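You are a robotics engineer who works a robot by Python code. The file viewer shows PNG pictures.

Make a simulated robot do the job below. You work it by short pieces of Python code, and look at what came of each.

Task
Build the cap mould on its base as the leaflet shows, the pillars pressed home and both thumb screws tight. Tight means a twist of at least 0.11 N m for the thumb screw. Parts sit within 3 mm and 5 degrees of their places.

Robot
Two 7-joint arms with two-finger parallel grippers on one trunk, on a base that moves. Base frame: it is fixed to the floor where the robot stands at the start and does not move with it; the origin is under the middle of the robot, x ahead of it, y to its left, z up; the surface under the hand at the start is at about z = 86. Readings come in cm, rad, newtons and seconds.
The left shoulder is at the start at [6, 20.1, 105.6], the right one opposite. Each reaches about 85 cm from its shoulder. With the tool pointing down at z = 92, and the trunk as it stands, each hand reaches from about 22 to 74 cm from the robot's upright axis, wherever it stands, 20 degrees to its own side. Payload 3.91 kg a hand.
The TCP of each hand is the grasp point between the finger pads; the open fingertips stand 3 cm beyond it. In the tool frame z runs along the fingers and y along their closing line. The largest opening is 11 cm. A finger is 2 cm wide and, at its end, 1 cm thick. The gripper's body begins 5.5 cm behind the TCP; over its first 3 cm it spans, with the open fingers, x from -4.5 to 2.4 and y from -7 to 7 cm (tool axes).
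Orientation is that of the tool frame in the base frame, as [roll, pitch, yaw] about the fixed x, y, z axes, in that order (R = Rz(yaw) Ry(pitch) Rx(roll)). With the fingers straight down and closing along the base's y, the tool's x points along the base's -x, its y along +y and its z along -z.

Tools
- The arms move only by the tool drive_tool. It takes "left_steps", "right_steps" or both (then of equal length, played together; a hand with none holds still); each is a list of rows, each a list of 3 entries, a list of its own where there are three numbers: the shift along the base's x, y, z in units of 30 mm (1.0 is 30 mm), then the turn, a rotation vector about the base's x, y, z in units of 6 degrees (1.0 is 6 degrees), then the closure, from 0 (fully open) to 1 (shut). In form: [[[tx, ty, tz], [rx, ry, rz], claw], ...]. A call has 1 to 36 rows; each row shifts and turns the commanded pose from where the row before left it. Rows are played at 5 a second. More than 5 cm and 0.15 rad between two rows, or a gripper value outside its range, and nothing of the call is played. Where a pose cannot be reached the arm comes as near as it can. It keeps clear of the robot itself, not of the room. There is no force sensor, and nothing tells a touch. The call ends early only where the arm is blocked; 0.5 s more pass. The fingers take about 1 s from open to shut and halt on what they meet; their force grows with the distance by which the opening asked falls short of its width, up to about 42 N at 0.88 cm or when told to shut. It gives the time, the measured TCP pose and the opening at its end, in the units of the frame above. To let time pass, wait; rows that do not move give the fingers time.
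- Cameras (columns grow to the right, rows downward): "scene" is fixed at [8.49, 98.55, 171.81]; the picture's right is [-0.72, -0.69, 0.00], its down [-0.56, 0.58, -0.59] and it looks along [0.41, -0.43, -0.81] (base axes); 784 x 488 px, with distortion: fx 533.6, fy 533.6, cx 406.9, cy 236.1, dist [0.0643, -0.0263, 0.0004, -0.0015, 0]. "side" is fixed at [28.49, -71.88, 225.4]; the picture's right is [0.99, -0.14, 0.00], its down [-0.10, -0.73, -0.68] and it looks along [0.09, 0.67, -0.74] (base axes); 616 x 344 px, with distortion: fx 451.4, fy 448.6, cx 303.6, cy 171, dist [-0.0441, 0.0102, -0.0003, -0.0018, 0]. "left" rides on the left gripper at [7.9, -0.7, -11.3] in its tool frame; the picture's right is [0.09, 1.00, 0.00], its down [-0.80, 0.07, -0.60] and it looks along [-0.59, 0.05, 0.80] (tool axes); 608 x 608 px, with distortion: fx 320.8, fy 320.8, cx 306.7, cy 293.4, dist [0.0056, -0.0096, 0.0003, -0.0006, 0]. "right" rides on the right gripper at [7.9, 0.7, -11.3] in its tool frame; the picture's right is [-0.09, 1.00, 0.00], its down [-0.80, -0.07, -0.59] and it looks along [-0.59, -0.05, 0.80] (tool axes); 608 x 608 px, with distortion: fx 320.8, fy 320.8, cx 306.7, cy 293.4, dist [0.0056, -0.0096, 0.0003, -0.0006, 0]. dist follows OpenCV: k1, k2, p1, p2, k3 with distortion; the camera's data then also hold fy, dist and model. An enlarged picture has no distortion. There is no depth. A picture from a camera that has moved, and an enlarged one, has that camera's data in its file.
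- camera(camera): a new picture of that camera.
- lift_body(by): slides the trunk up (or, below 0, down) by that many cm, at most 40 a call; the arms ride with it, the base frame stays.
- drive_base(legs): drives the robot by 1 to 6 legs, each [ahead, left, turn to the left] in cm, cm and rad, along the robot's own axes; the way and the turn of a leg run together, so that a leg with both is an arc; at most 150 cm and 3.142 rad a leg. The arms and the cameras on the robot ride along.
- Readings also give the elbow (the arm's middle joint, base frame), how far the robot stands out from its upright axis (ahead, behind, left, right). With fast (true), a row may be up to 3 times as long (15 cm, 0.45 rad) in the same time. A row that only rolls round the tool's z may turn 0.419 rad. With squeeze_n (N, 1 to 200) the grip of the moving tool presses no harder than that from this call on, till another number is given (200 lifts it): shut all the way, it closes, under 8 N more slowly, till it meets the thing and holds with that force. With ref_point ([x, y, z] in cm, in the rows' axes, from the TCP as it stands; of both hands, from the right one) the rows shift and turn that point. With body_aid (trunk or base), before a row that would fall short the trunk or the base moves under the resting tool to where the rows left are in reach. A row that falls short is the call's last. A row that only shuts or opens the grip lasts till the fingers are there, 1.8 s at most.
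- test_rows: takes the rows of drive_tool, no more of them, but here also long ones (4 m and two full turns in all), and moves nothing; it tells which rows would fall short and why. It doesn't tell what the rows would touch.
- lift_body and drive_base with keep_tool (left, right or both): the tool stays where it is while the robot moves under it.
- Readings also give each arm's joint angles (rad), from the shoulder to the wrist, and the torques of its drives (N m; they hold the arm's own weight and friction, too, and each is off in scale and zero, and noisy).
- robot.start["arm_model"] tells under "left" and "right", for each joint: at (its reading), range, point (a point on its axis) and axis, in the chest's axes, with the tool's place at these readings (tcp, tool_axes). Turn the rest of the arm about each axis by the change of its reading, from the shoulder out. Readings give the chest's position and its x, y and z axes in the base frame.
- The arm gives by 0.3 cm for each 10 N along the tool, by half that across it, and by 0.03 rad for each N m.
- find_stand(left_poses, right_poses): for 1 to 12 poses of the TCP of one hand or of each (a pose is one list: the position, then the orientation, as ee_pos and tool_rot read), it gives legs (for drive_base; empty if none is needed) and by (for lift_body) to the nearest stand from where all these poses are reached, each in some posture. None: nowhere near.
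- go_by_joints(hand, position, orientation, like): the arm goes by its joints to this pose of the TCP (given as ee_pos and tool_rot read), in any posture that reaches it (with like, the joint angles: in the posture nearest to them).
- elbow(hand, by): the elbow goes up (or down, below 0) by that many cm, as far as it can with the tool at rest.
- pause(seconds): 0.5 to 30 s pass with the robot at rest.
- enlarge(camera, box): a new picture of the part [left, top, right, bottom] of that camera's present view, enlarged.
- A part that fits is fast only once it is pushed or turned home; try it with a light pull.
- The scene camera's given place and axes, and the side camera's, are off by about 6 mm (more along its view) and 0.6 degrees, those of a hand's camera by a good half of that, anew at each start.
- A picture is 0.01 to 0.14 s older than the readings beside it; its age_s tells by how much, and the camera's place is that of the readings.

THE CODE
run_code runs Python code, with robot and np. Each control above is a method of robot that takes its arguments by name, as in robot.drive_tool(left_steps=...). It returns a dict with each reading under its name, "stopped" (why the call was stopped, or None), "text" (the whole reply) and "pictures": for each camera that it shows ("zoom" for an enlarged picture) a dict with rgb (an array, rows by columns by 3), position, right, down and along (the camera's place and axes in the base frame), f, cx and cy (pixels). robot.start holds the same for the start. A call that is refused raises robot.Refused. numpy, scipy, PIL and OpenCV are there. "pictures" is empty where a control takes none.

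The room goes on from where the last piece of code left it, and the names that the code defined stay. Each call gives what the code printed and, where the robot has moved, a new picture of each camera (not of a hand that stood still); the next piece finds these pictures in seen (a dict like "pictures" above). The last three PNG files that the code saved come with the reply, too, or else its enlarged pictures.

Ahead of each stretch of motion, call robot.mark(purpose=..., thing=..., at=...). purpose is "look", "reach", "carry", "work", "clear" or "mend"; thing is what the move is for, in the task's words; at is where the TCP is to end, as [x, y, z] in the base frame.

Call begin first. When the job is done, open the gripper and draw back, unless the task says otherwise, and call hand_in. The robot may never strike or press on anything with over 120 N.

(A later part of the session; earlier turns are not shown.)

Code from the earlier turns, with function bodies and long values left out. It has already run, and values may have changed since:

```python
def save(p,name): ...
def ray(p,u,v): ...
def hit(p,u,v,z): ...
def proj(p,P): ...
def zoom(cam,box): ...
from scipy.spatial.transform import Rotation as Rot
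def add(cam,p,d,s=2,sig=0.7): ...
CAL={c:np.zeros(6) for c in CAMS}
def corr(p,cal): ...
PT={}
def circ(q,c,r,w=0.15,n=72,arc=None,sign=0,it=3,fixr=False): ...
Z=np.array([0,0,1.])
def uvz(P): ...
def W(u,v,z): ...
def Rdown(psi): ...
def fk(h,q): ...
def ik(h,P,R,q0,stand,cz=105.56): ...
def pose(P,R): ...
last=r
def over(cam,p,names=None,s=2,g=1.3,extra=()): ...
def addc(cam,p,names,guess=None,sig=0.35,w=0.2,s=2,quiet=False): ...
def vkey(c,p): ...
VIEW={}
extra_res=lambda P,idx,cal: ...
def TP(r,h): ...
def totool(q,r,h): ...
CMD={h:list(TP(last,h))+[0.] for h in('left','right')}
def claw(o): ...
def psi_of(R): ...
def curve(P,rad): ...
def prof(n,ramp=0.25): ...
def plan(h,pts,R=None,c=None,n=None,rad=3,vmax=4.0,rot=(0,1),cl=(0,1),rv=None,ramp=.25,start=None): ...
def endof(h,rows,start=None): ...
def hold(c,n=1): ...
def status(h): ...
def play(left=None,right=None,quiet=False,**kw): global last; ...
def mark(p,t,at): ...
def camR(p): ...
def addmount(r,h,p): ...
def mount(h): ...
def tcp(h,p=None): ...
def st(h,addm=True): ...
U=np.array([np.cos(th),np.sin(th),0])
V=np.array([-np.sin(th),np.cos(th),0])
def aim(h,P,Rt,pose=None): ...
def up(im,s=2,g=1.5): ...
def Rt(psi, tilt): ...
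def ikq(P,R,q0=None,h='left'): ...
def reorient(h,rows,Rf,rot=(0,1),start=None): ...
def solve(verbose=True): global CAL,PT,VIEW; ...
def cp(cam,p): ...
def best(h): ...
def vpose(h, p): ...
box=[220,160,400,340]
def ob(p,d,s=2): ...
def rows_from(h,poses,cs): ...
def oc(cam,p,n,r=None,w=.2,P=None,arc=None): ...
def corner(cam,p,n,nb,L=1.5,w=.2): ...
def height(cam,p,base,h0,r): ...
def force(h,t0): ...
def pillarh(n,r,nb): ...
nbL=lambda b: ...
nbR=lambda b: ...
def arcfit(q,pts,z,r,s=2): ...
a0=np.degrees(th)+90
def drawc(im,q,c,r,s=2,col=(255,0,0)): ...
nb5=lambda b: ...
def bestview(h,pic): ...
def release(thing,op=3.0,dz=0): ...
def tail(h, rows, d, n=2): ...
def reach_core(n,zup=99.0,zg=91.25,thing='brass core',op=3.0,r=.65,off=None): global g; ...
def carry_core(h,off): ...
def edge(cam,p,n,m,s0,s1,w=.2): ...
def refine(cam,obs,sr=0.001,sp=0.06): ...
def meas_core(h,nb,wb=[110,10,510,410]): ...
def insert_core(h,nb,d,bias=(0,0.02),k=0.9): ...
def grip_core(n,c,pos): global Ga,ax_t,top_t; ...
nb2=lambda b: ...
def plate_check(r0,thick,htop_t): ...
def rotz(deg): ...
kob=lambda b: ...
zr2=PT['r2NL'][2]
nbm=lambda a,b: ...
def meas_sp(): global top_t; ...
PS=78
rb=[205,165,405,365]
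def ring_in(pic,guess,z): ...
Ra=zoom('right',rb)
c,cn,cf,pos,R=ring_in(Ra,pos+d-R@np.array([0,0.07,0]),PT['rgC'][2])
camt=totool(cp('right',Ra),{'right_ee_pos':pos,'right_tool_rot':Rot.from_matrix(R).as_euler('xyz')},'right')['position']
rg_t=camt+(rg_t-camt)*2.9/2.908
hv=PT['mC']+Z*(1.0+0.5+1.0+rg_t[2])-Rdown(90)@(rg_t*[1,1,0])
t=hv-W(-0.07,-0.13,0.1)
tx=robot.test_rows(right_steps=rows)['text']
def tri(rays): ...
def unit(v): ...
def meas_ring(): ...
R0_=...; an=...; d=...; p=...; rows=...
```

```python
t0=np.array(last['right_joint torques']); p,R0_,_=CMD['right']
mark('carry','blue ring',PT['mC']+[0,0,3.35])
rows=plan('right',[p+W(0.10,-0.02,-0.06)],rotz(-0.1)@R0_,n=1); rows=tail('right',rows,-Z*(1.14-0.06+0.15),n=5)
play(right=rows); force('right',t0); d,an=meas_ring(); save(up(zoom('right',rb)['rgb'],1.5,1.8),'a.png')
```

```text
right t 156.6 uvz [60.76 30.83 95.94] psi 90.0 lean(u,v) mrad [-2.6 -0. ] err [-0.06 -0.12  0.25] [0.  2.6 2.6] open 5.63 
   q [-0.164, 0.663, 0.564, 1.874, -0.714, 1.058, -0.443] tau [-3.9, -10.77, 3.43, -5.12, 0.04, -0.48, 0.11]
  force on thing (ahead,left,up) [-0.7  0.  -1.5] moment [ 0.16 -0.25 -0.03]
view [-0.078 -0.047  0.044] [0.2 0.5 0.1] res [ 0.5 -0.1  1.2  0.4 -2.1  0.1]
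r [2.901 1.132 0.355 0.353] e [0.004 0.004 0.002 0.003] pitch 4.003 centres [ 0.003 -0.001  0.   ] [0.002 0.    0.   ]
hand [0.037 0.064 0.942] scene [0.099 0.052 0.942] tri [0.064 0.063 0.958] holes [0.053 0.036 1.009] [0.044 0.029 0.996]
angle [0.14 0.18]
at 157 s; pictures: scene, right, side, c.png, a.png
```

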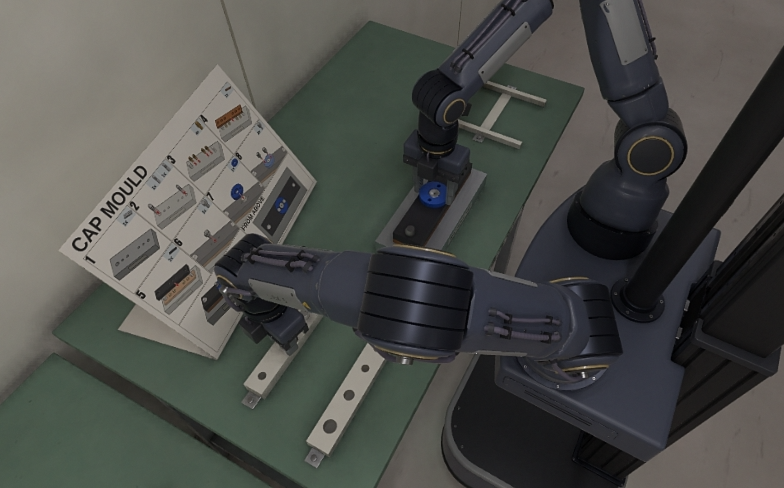

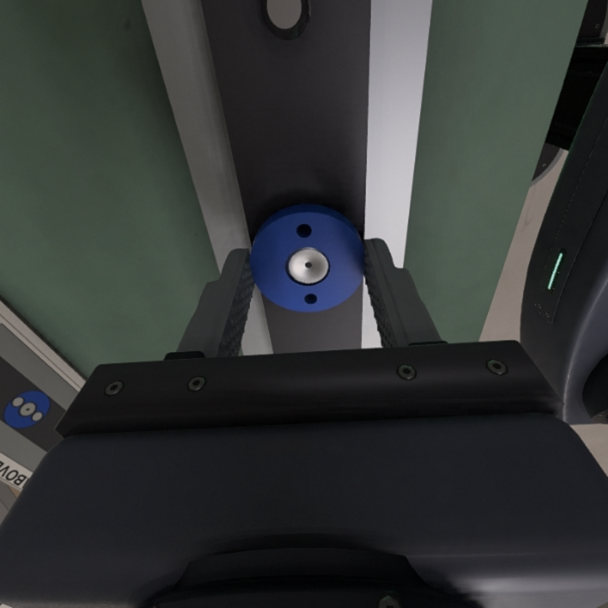

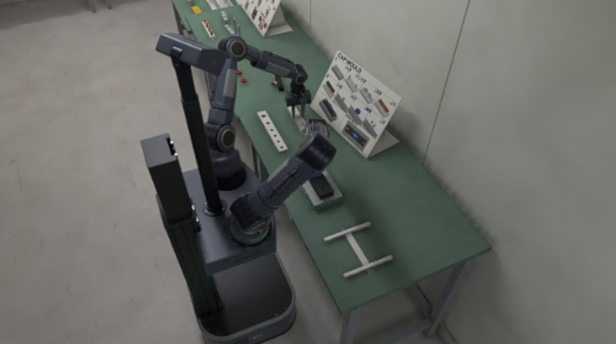

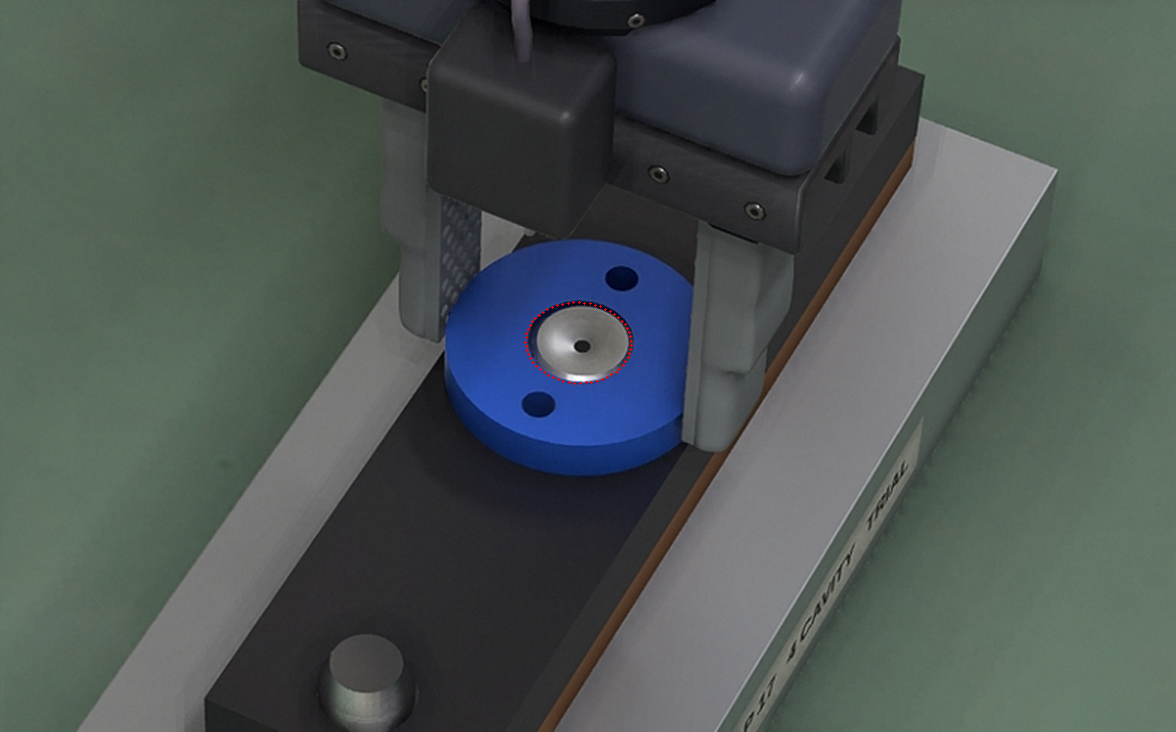

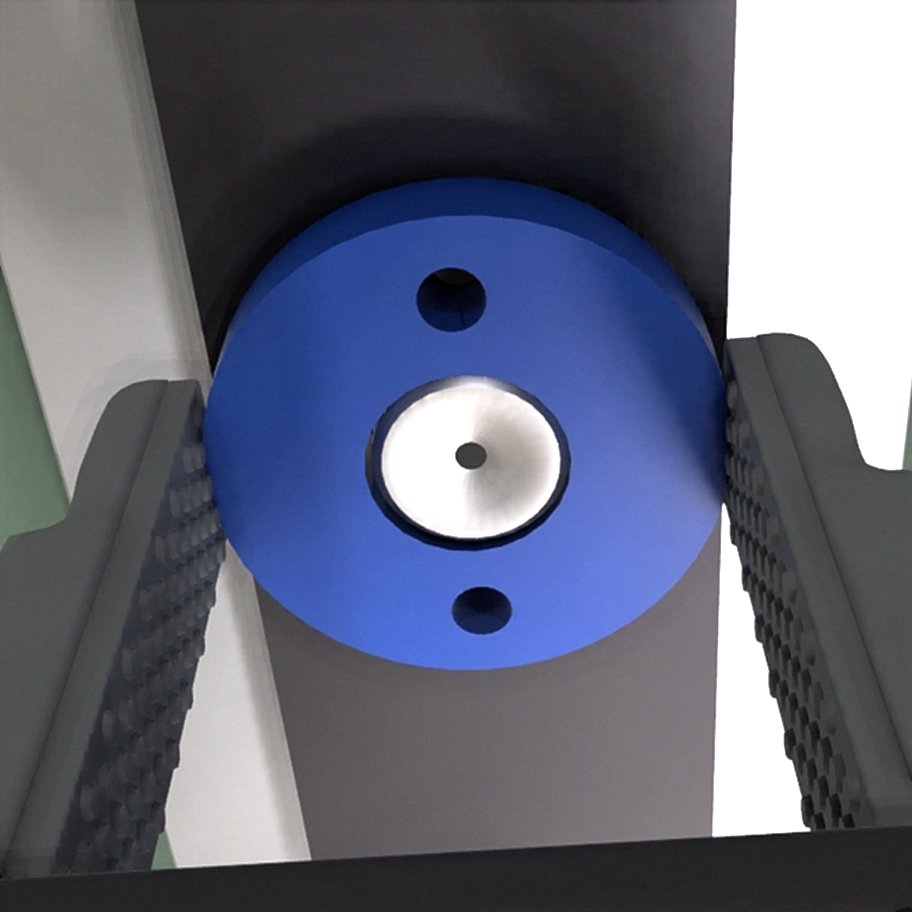

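```python
def r2obs(b): return corner('left',b,'r2NR',['r2FR','r2NL'],L=1.2)+corner('left',b,'r2FR',['r2NR','r2FL'],L=1.2)+edge('left',b,'r2NR','r2NL',3.5,5.2)+edge('left',b,'r2FR','r2FL',3.5,5.2)
def screw_top(g_,b=None):
    a=zoom('left',box); q=cp('left',a); pos,R=vpose('left',a); c,rr,e=circ(q,g_,.69,w=.2,n=112); c,rr,e=circ(q,c,.69,w=.07,n=112); return a,q,pos,R,c,rr,e
b=zoom('left',[150,20,470,340]); bestview('left',b); refine('left',r2obs(b))
a,q,pos,R,c,rr_,e=screw_top(PT['s0']); print('screw in tool',R.T@(c-pos),rr_,e,uvz(pos),uvz(c-PT['s0']))
d=c-pos-R@np.array([0,0.02,0]); d[2]=zr2+3.32-pos[2]; print(uvz(d))
mark('clear','blue ring',best('right')[0]); play(right=hold(claw(7.6)),quiet=True)
p=CMD['right'][0]; tr=W(62,-3,104)
rr=plan('right',[p*[1,1,0]+[0,0,101.5],tr],rad=[(3,8)])
pl,R0_,_=CMD['left']
rl=plan('left',[pl+d],Rdown(PS)@R.T@R0_,claw(2.5),n=3); rl+=hold(claw(2.5),len(rr)-9)+hold(1.0,6)
mark('reach','thumb screw',pos+d); play(rl,rr); st('left')
b=zoom('left',[150,20,470,340]); bestview('left',b); refine('left',r2obs(b))
Ga,q,pos,R,c,rr_,e=screw_top(c); top_t=R.T@(c-pos); ax_t=R.T@-Z; print('screw in tool',top_t,rr_,e,uvz(pos),ax_t); RS=rr_
save(drawc(up(Ga['rgb'],1.5,1.5),q,c,rr_,1.5),'a.png')
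Zs=zoom('scene',[370,155,500,236]); qs=cp('scene',Zs)
for n,m in(('gL','mL'),('gR','mR')):
    PT[n],r_,e=circ(qs,PT[m]+Z*1.0,.35,w=.12); print(n,uvz(PT[n]-PT[m]),r_,e)
save(over('scene',Zs,s=1.5,names=['gL','gR']),'b.png')
```

```text
view [-0.064 -0.043  0.24 ] [-0.1 -0.8  0.8] res [ 0.2  1.2  1.  -1.5 -0.7 -1.2  0.4 -0.2]
screw in tool [-0.079  0.081  2.067] 0.6768009430984491 0.009370959339670304 [69.843 68.738 91.764] [0.007 0.017 0.   ]
[-0.06   0.094 -0.14 ]
left t 161.4 uvz [69.65 68.66 91.89] psi 78.1 lean(u,v) mrad [9.  1.2] err [-0.2  -0.25  0.18] [ 3.1 -1.  -3. ] open 1.39 
   q [0.583, 0.531, 0.365, 1.658, -0.641, 0.972, 1.466] tau [-2.89, -10.88, 1.92, -3.31, -0.07, 0.23, -0.03]
right t 161.4 uvz [ 61.88  -3.   104.31] psi 90.0 lean(u,v) mrad [-2.6  0. ] err [-0.12  0.    0.31] [0.  2.6 1.6] open 7.62 
   q [0.574, 0.15, 0.394, 1.766, -0.431, 1.203, -1.614] tau [-2.39, -9.97, 2.63, -6.84, 0.02, -0.12, 0.12]
  by cam [69.594 68.707 91.829] psi 78.07 lean [8.4 0.6] err [-0.254 -0.206  0.115]
view [-0.141 -0.054  0.177] [-0.  -0.7  0.4] res [-0.3  1.4  0.5 -1.6 -0.5 -0.7  0.5  0.2]
screw in tool [-0.079  0.016  1.958] 0.6835901605214114 0.01390738199217656 [69.752 68.751 91.656] [0.002 0.008 1.   ]
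gL [0.053 0.049 1.   ] 0.35357203041076446 0.007600085850480165
gR [0.04  0.053 1.   ] 0.3510232944587492 0.004927672237200337
at 161 s; pictures: scene, right, left, side, a.png, b.png
```

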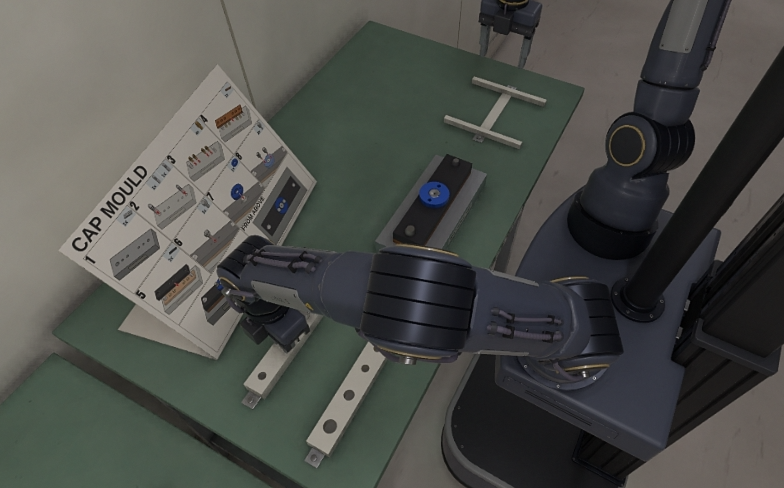

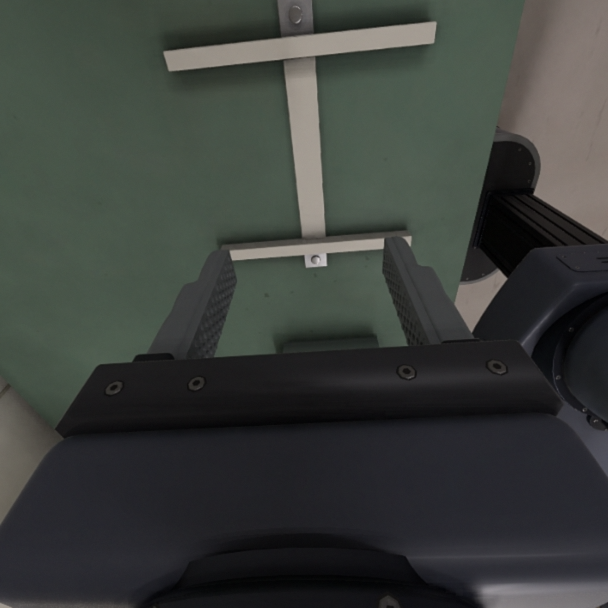

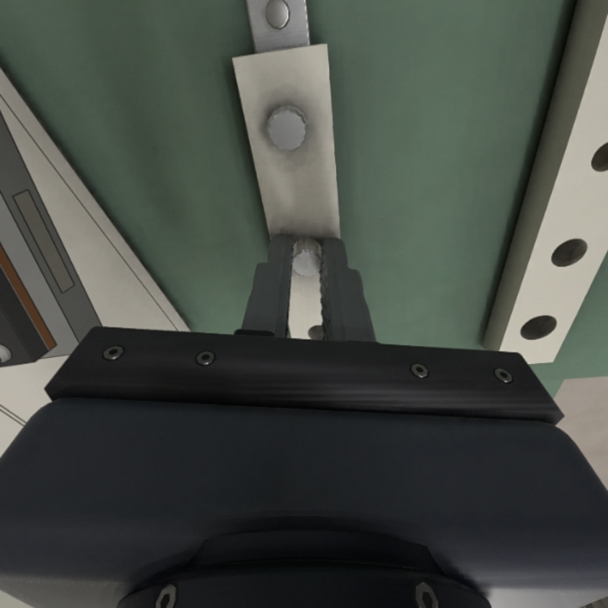

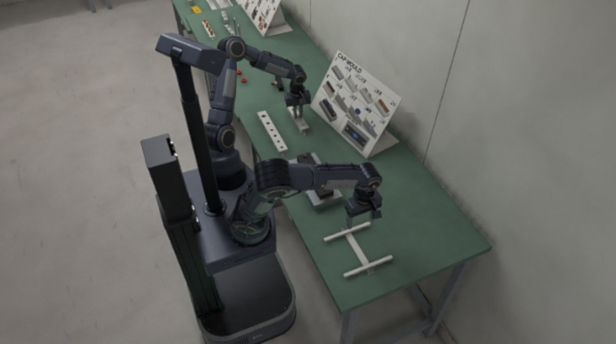

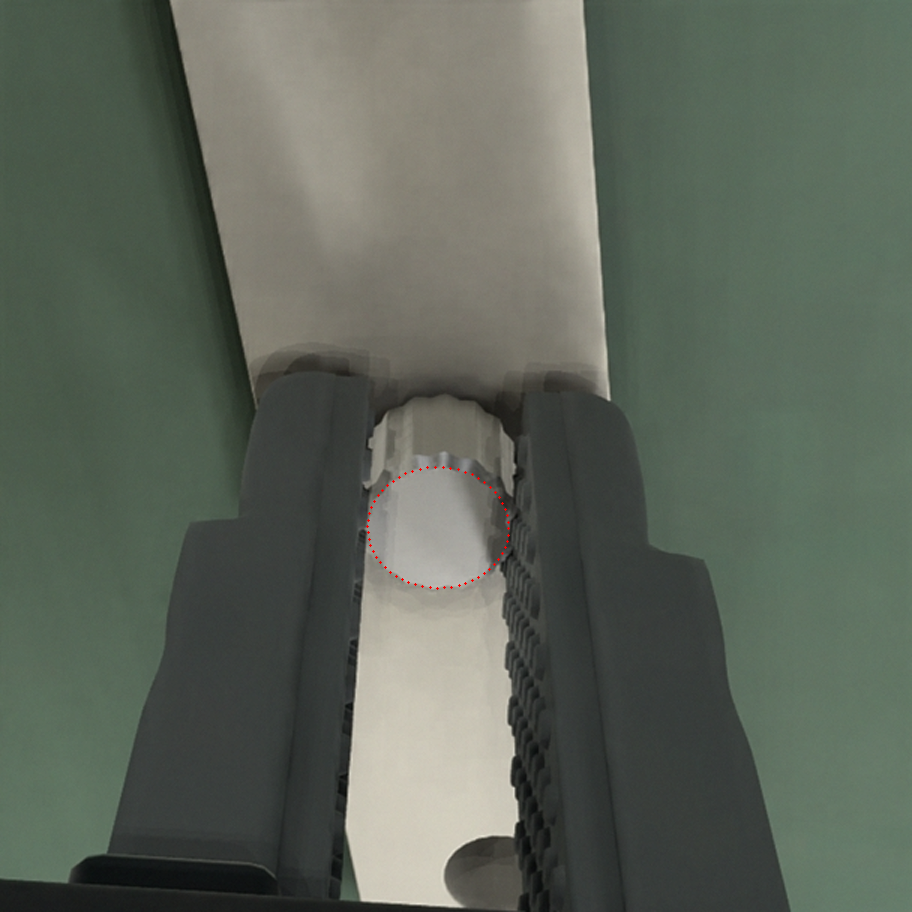

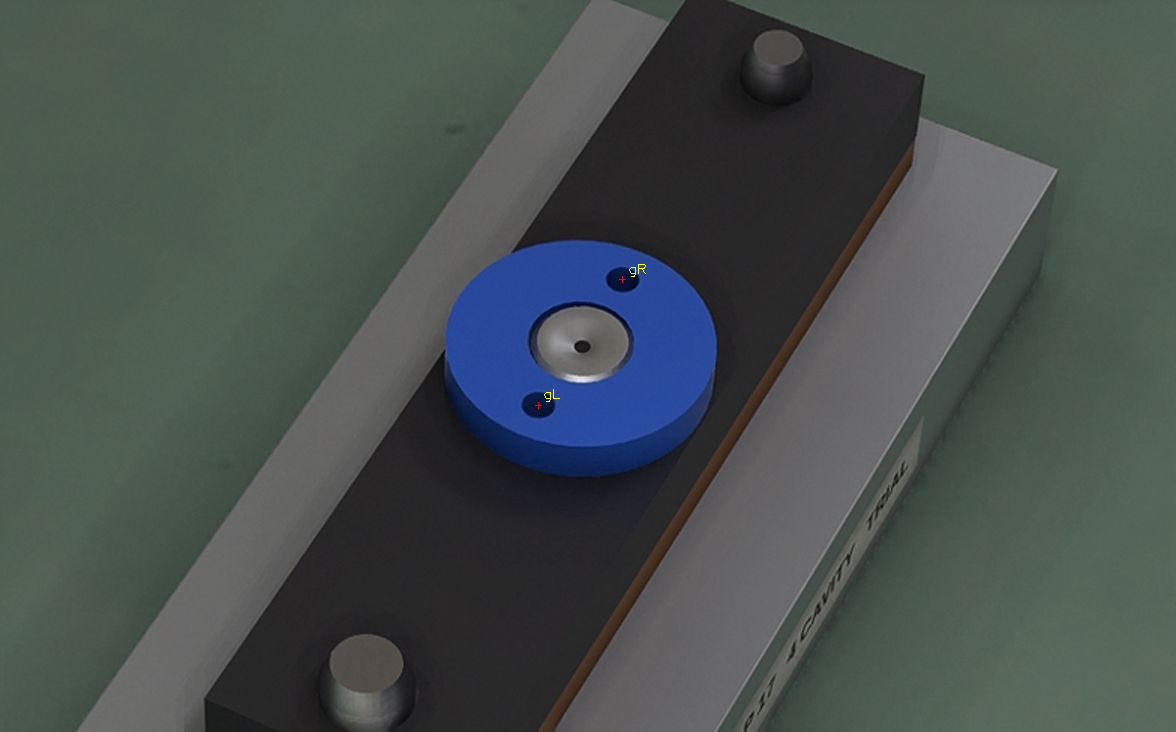

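```python
bestview('left',Ga); q=cp('left',Ga); pos,R=vpose('left',Ga); c,rr_,e=circ(q,hit(q,*proj(corr(Ga,CAL['left']+VIEW[vkey('left',Ga)]),c),PT['s0'][2]),.69,w=.15,n=112)
c,rr_,e=circ(q,hit(q,439/1.5,528/1.5,PT['s0'][2]),.69,w=.07,n=112); top_t=R.T@(c-pos); print(top_t,rr_,e)
top_t=top_t+(np.array([-0.079,0.016,1.958])-top_t)*0.2; print(top_t)
ax_t=np.array([0,0,1.])
def screw_carry(hole,psi):
    hv=PT[hole]+Z*(0.6+3.0+top_t[2])-Rdown(psi)@(top_t*[1,1,0]); t=hv-W(-0.12,-0.1,0.05); p=CMD['left'][0]
    rows=tail('left',plan('left',[p*[1,1,0]+[0,0,102.5],t*[1,1,0]+[0,0,102.5],t+[0,0,.5]],rotz(.15)@Rdown(psi),rad=[(7,9),(5,2.8)],vmax=3.6,rot=(.2,.8)),-.5*Z)
    tx=robot.test_rows(left_steps=rows)['text']; print(tx)
    if tx.startswith('every'):
        mark('carry','thumb screw',hv); play(rows); st('left'); print([l for l in last['text'].split('\n') if 'allow' in l])
screw_carry('gR',PS)
a=zoom('left',box); b=zoom('left',[110,0,510,400]); bestview('left',b)
save(up(a['rgb'],2,1.8),'a.png'); save(over('left',b,s=1.5,g=1.6,names=['gL','gR','h5']),'b.png')
```

```text
[-0.203  0.028  2.162] 0.6943251498033493 0.013413209400383597
[-0.178  0.026  2.121]
every row is in reach
left t 166.4 uvz [60.85 28.66 99.25] psi 78.2 lean(u,v) mrad [1.2 3.8] err [-0.05 -0.15  0.03] [ 3.8 -1.2  0.7] open 1.39 
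   q [-0.309, 0.696, 0.546, 1.733, -0.648, 1.159, 2.541] tau [-3.15, -10.02, 2.55, -3.92, -0.03, -0.11, -0.05]
  by cam [61.116 28.783 99.119] psi 78.22 lean [-0.1  2.7] err [ 0.219 -0.032 -0.103]
["left joints allow a turn about the tool's z of: [5.934, -1.745]"]
at 166 s; pictures: scene, left, side, a.png, b.png
```

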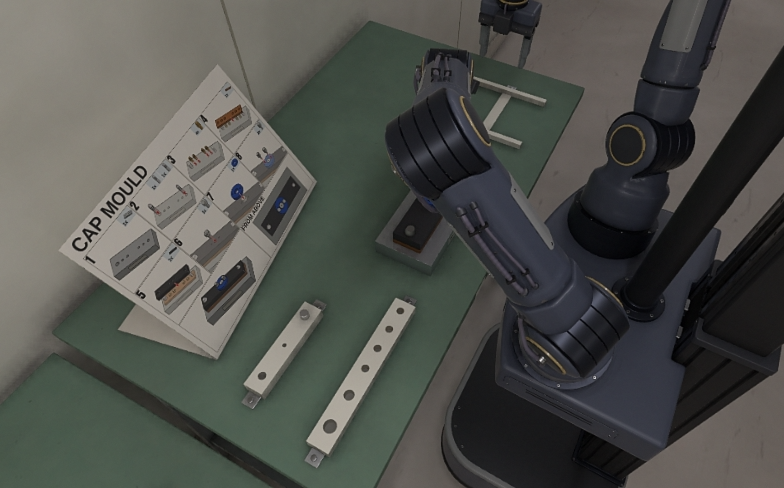

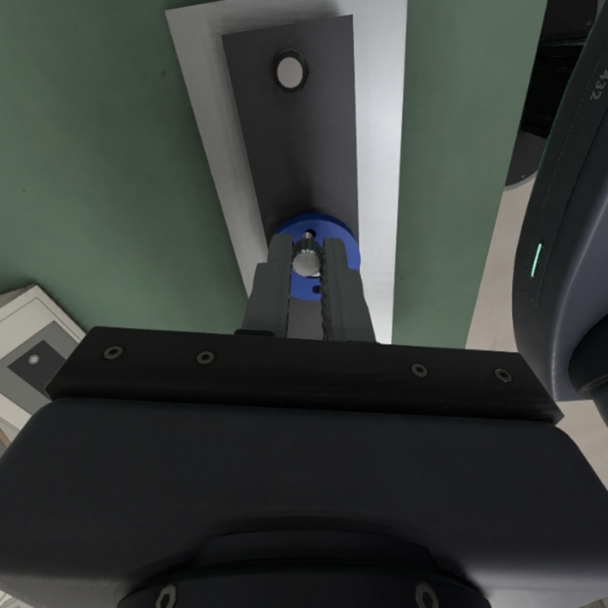

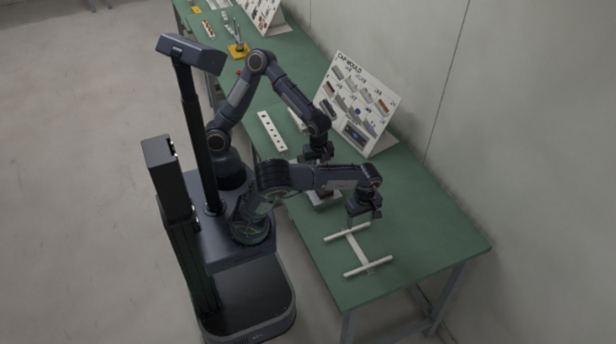

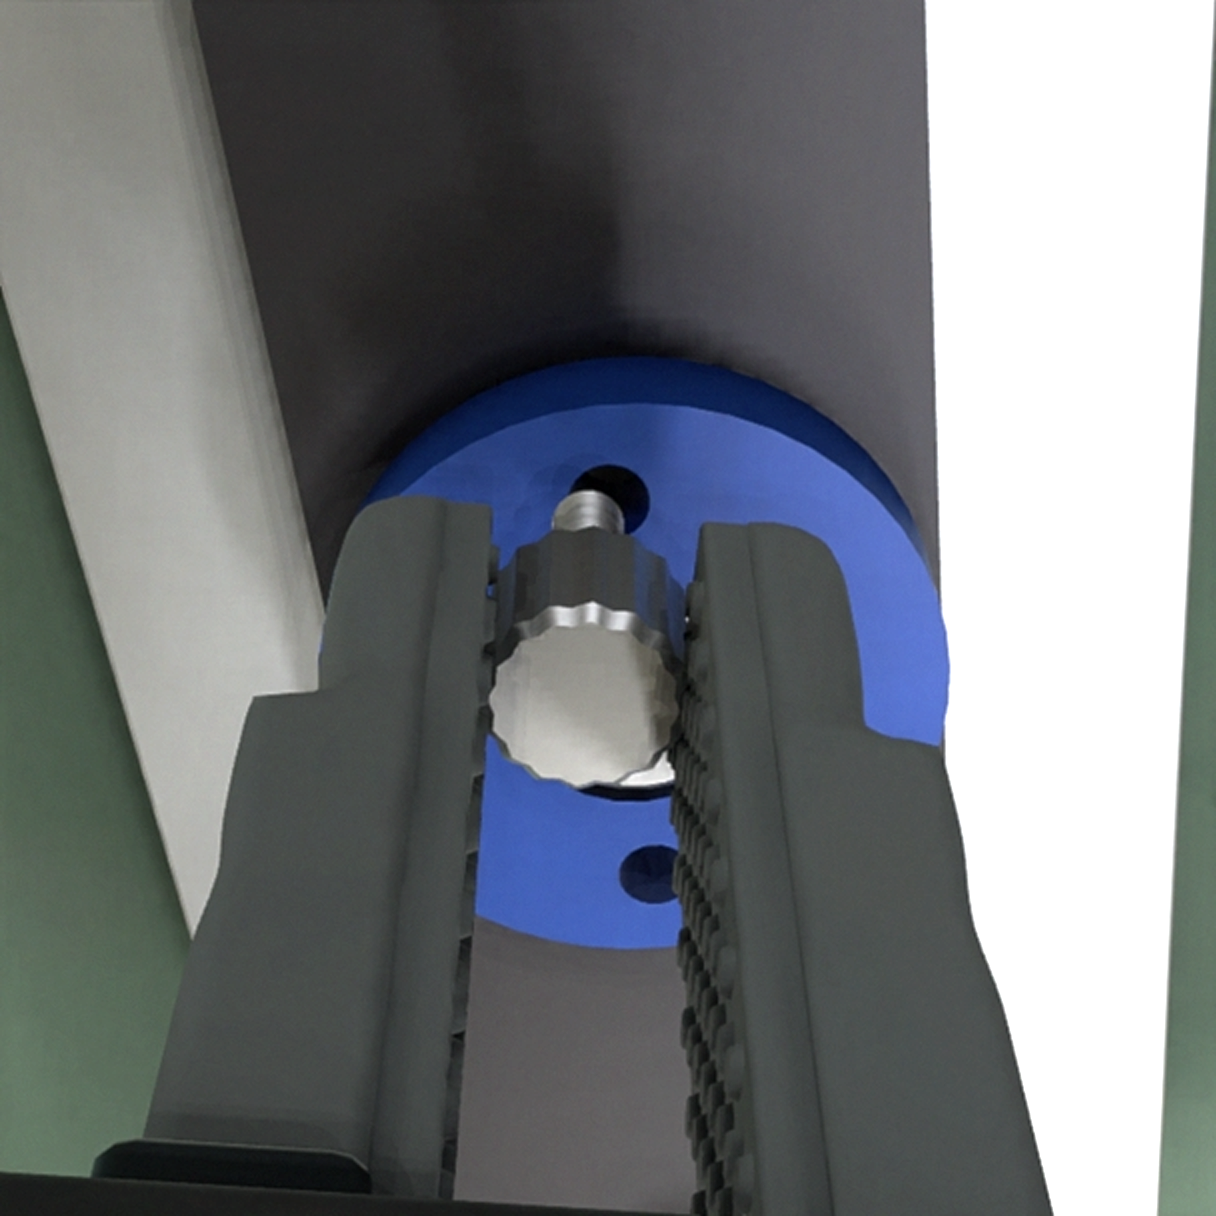

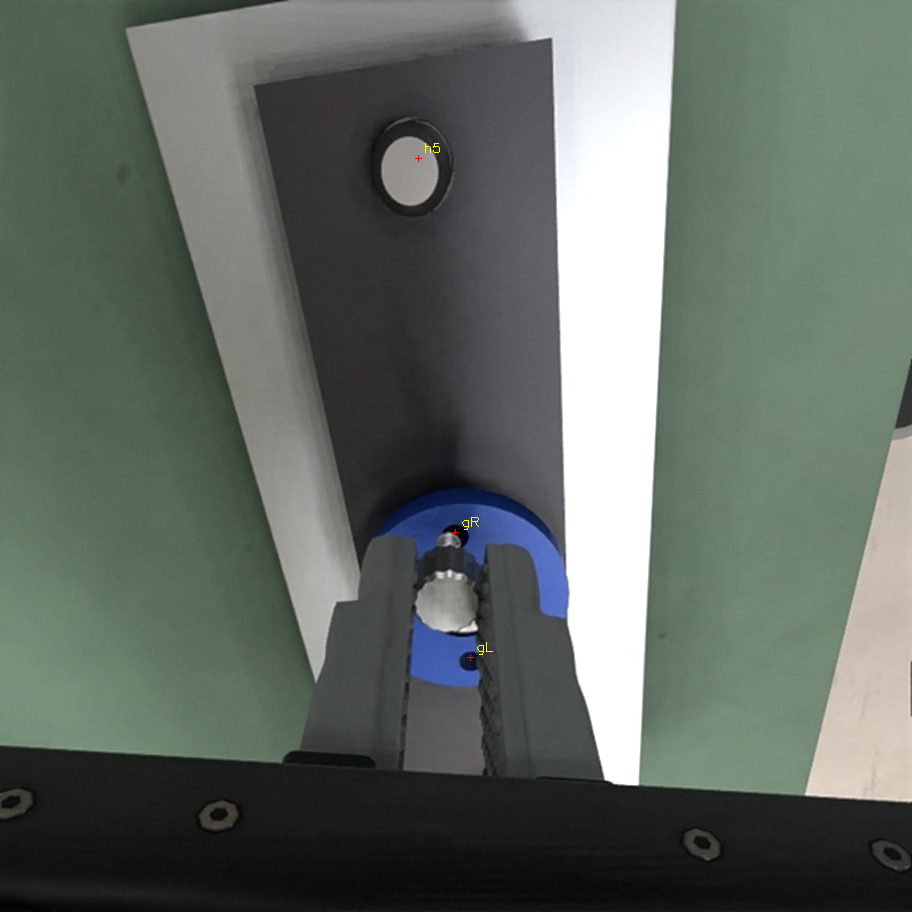

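```python
TIP=2.95
def meas_screw(hole,show=True):
    a=zoom('left',box); b=zoom('left',[110,0,510,400]); bestview('left',b)
    refine('left',edge('left',b,'bNR','bNL',3,10)+edge('left',b,'bFR','bFL',3,10)+oc('left',b,'h5',P=PT['h5']+[0,0,4.02],r=.55,w=.25,arc=(a0-100,a0+100)))
    pos,R=vpose('left',a); q=cp('left',a); c,rr,e=circ(q,pos+R@top_t,.69,w=.07,n=112); ft=c+TIP*R@ax_t
    am=np.degrees(np.arctan2(R[1,0],R[0,0]))
    f_,_,e2=circ(q,ft,.29,w=.1,arc=(am-70,am+70),fixr=True); hc,hr,e3=circ(q,PT[hole],.353,w=.08,arc=(am-100,am+40),fixr=True)
    print('top',uvz(c-PT[hole]),'slip',uvz(c-pos-R@top_t),round(rr,3),'foot',uvz(ft-PT[hole]),'seen',uvz(f_-PT[hole]),round(e2,3),'hole seen',uvz(hc-PT[hole]),round(e3,3))
    if show:
        im=up(a['rgb'],3,1.8); drawc(im,q,ft,.29,3); drawc(im,q,PT[hole],.353,3,col=(0,255,0)); drawc(im,q,c,.69,3); save(im[500:1300,500:1300],'a.png')
    return uvz(ft-PT[hole]),uvz(f_-PT[hole])
d,d2=meas_screw('gR')
```

```text
view [ 0.145 -0.15  -0.073] [0.6 0.5 0.7] res [ 1.1 -0.6  0.6 -0.  -0.5 -0.3]
top [ 0.171 -0.072  3.411] slip [0.005 0.008 0.   ] 0.689 foot [ 0.168 -0.065  0.461] seen [ 0.141 -0.081  0.461] 0.004 hole seen [-0.031 -0.009  0.   ] 0.003
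at 166 s; pictures: a.png
```

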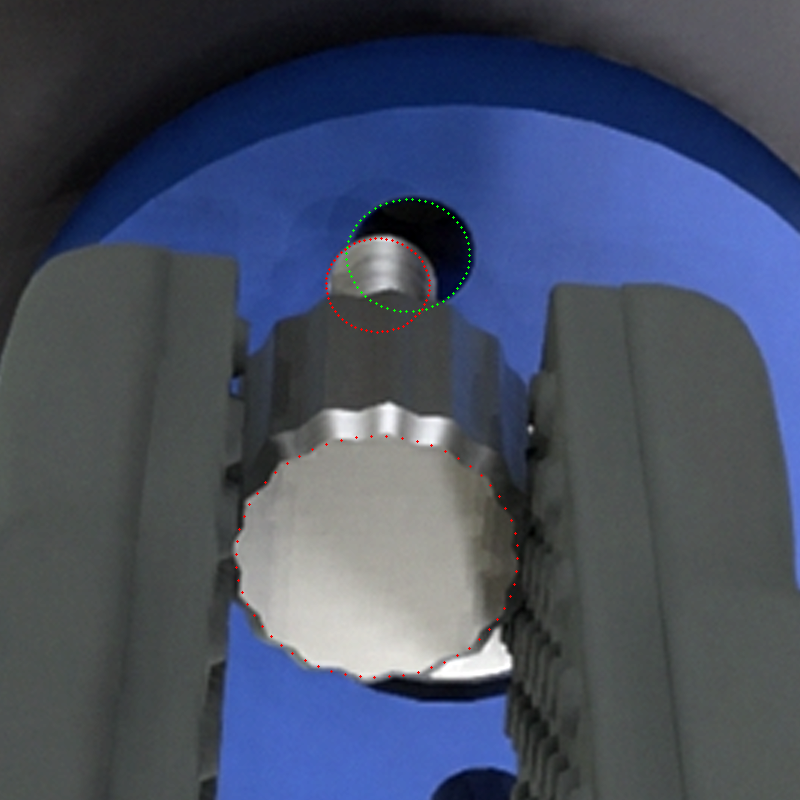

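```python
def align_screw(hole,d,d2,aim_):
    mark('carry','thumb screw',PT[hole]+Z*(2.0+top_t[2]))
    for it in range(3):
        e=(d[:2]*.3+d2[:2]*.7)-aim_
        if np.hypot(*e)<0.06: break
        p=CMD['left'][0]; k=.75; play(plan('left',[p-W(k*e[0],k*e[1],np.clip((d[2]-0.2)*.7,0,.4))],n=2 if it==0 else 1),quiet=True)
        d,d2=meas_screw(hole)
    e=(d[:2]*.3+d2[:2]*.7)-aim_; print('left over',e); return d,e
aim_=np.array([-0.045,-0.03])
d,e=align_screw('gR',d,d2,aim_)
if np.hypot(*e)<0.08:
    tS=np.array(last['left_joint torques']); p=CMD['left'][0]
    rows=plan('left',[p-W(.6*e[0],.6*e[1],0.1)],n=1); rows=tail('left',rows,-Z*(d[2]+1.0-0.1+0.3),n=6)
    play(rows); force('left',tS); d,d2=meas_screw('gR')
```

```text
view [ 0.055 -0.061  0.025] [0.3 0.6 0.4] res [ 0.5 -0.4  0.8  0.5 -1.   0. ]
top [0.036 0.002 3.325] slip [0.005 0.008 0.   ] 0.689 foot [0.039 0.008 0.375] seen [ 0.013 -0.008  0.375] 0.003 hole seen [-0.031 -0.007  0.   ] 0.003
view [ 0.021 -0.043 -0.019] [0.2 0.6 0.1] res [-0.1  0.9  0.9  0.  -1.2  0. ]
top [-0.048 -0.061  3.161] slip [0.005 0.016 0.   ] 0.693 foot [-0.046 -0.051  0.211] seen [-0.07  -0.077  0.211] 0.004 hole seen [-0.017  0.084  0.   ] 0.008
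left over [-0.018 -0.039]
left t 169.4 uvz [60.64 28.74 97.59] psi 78.2 lean(u,v) mrad [4.3 3.2] err [-0.07 -0.11  0.18] [ 3.2 -4.3  0.7] open 1.39 
   q [-0.311, 0.712, 0.527, 1.766, -0.667, 1.11, 2.56] tau [-4.04, -9.6, 2.57, -3.17, 0.36, 0.24, 0.02]
  force on thing (ahead,left,up) [-2.4  1.   1.1] moment [-0.04  0.06  0.02]
view [-0.126 -0.034  0.133] [ 0.  -0.3  0.3] res [ 0.4 -1.1  1.6 -0.1 -1.   0.2]
top [-0.111  0.042  1.804] slip [0.013 0.012 0.   ] 0.691 foot [-0.108  0.044 -1.146] seen [-0.125  0.147 -1.146] 0.008 hole seen [0.044 0.003 0.   ] 0.02
at 169 s; pictures: scene, left, side, a.png
```

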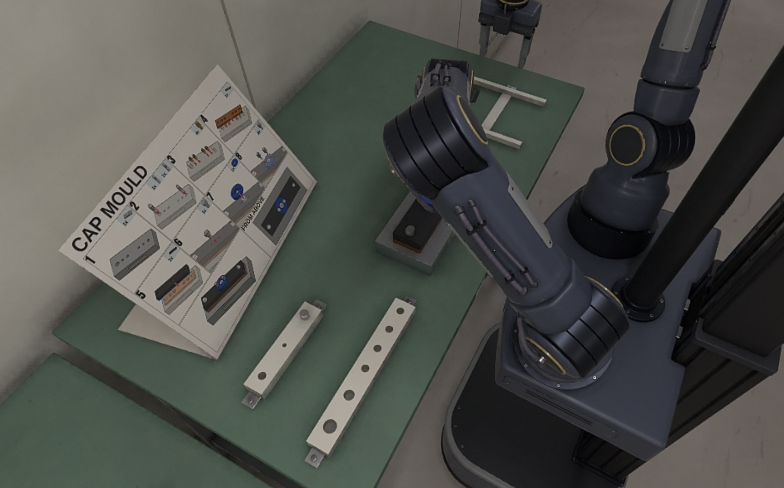

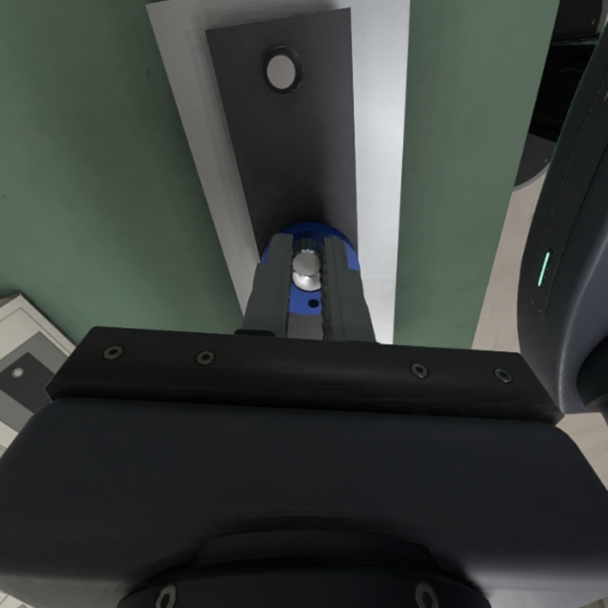

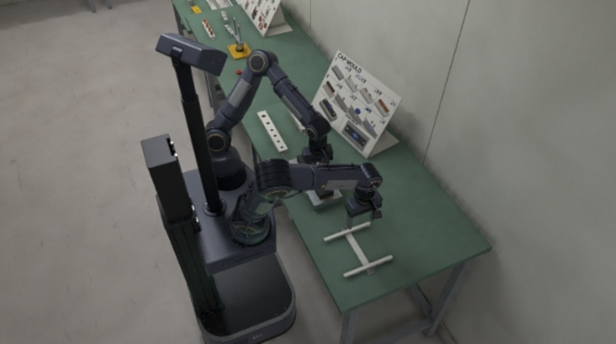

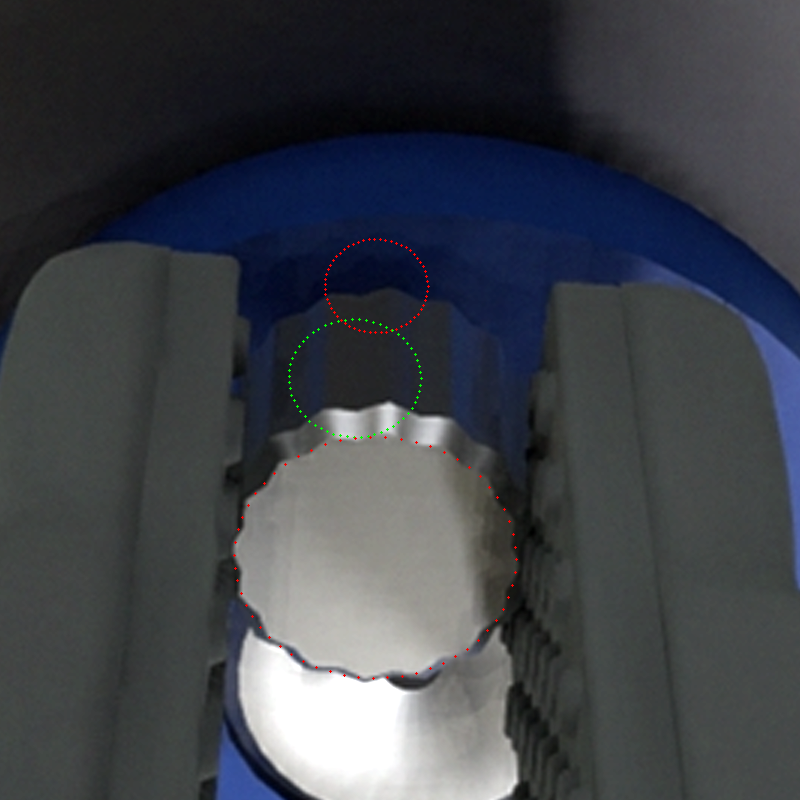

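```python
def turn_rows(deg,dz=0.,c=1.0,step=20,off=None,start=None):
    p,R0_,_=start or CMD['left']; off=np.array([top_t[0],0,0]) if off is None else off; ax=p+R0_@off
    n=int(np.ceil(abs(deg)/step))+1; w=np.ones(n); w[0]=w[-1]=.5 if n>2 else 1; f=np.cumsum(w)/w.sum()
    poses=[(ax-rotz(deg*x)@R0_@off+Z*dz*x,rotz(deg*x)@R0_) for x in f]; rows=[]; pp,RR=p,R0_
    for P_,Q in poses:
        rows.append([list(map(float,(P_-pp)/3)),list(map(float,np.degrees(Rot.from_matrix(Q@RR.T).as_rotvec())/6)),float(c)]); pp,RR=P_,Q
    return rows
def look_screw(hole,name='a.png'):
    a=zoom('left',box); b=zoom('left',[60,0,560,500]); bestview('left',b); pos,R=vpose('left',a); q=cp('left',a)
    c,rr,e=circ(q,pos+R@top_t,.69,w=.15,n=112); print('top',uvz(c-PT[hole]),'in tool',R.T@(c-pos),round(rr,3),'tau7',last['left_joint torques'][6],'q7',last['left_joint angles'][6])
    return a,b
mark('work','thumb screw',best('left')[0]-Z*0.3)
rows=plan('left',[CMD['left'][0]-Z*0.2],n=1); rows+=turn_rows(-120,-0.05,start=endof('left',rows))
try:
    print(robot.test_rows(left_steps=rows)['text']); play(rows,squeeze_n=18); force('left',tS); a,b=look_screw('gR'); save(up(a['rgb'],1.5,1.8),'a.png')
except robot.Refused as ex: print('refused',ex)
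```

```text
every row is in reach
left t 171.4 uvz [60.56 28.96 97.33] psi -42.0 lean(u,v) mrad [ 6.4 -6.3] err [-0.06 -0.19  0.17] [-6.3 -6.4 -3.1] open 1.43 
   q [-0.042, 0.878, 0.939, 1.778, -0.946, 1.293, 0.667] tau [-3.45, -7.87, 2.89, -1.49, 0.72, 0.22, -0.03]
  force on thing (ahead,left,up) [-5.4  2.2 -2.7] moment [-0.34 -0.18 -0.08]
top [-0.027 -0.116  1.664] in tool [-0.222  0.009  2.122] 0.702 tau7 -0.03 q7 0.667
at 171 s; pictures: scene, left, side, a.png
```

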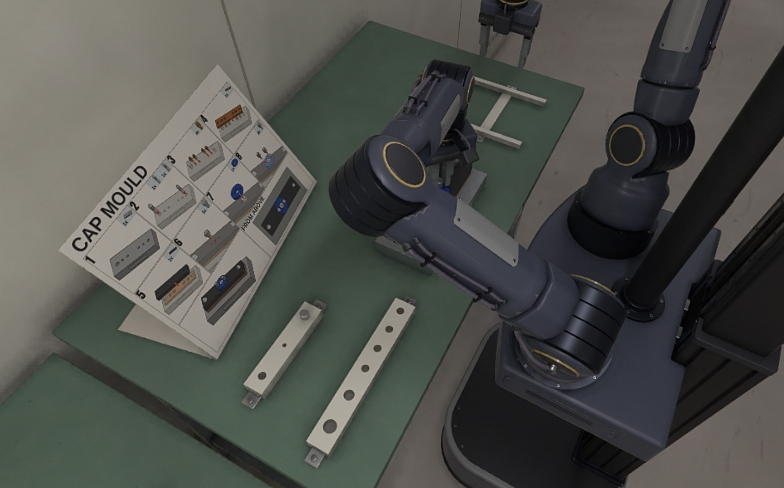

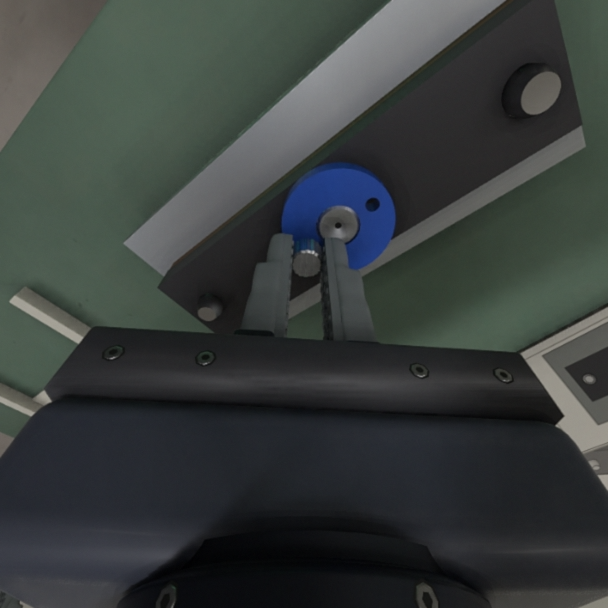

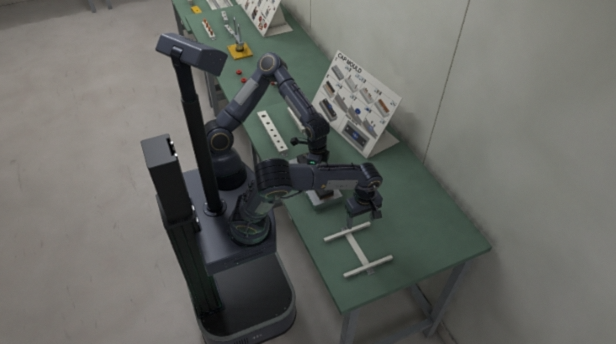

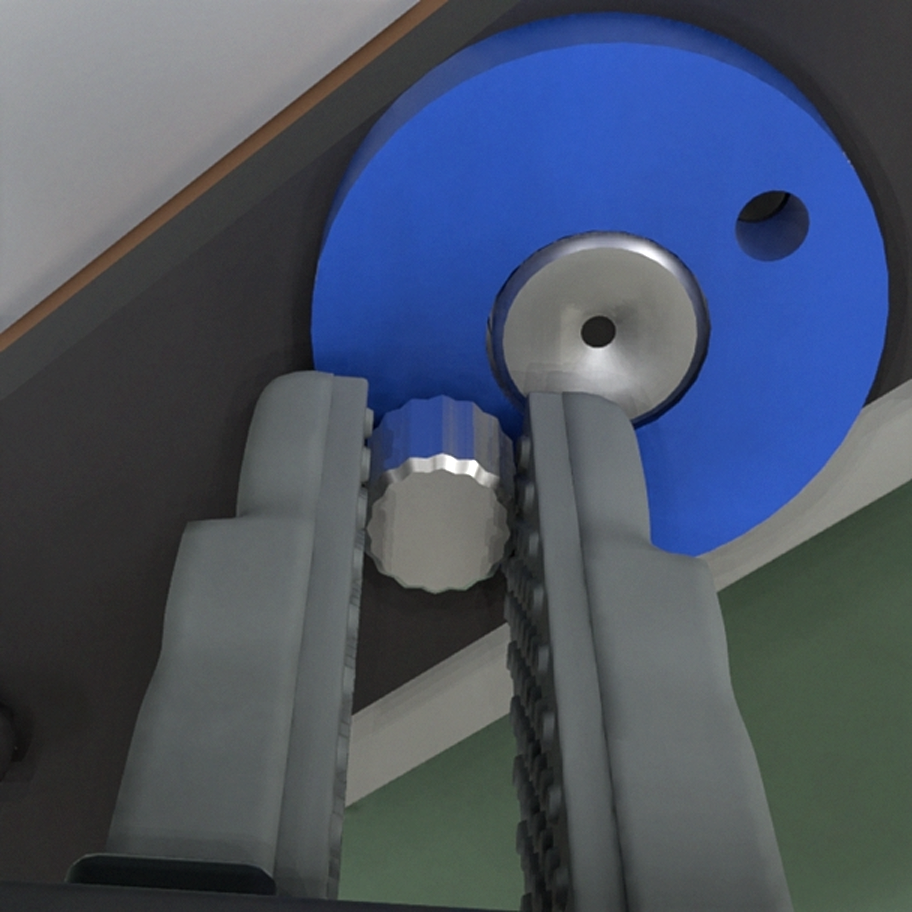

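```python
rows=turn_rows(-130,-0.14)
print(robot.test_rows(left_steps=rows)['text'])
mark('work','thumb screw',endof('left',rows)[0])
play(rows); force('left',tS); st('left'); a,b=look_screw('gR')
print([l for l in last['text'].split('\n') if 'allow' in l or 'open' in l])
```

```text
every row is in reach
left t 173.3 uvz [60.76 28.86 97.35] psi -171.5 lean(u,v) mrad [-5.6 -3.4] err [-0.17 -0.19  0.33] [-3.4  5.6  5.8] open 1.43 
   q [0.103, 1.122, 1.26, 1.766, -1.178, 1.552, -1.463] tau [-3.11, -9.64, 3.42, -1.38, 0.08, 0.58, 0.0]
  force on thing (ahead,left,up) [-7.   6.6  0.2] moment [-0.72 -1.16 -0.06]
  by cam [60.896 28.886 97.401] psi -171.52 lean [-3.2 -5.2] err [-0.03  -0.167  0.385]
top [-0.172 -0.082  1.704] in tool [-0.206  0.023  2.121] 0.689 tau7 0.0 q7 -1.463
['left_opening: 1.43', 'right_opening: 7.62', "left joints allow a turn about the tool's z of: [1.571, -6.283]"]
at 173 s; pictures: scene, left, side, 432_zoom.png, 433_zoom.png
```

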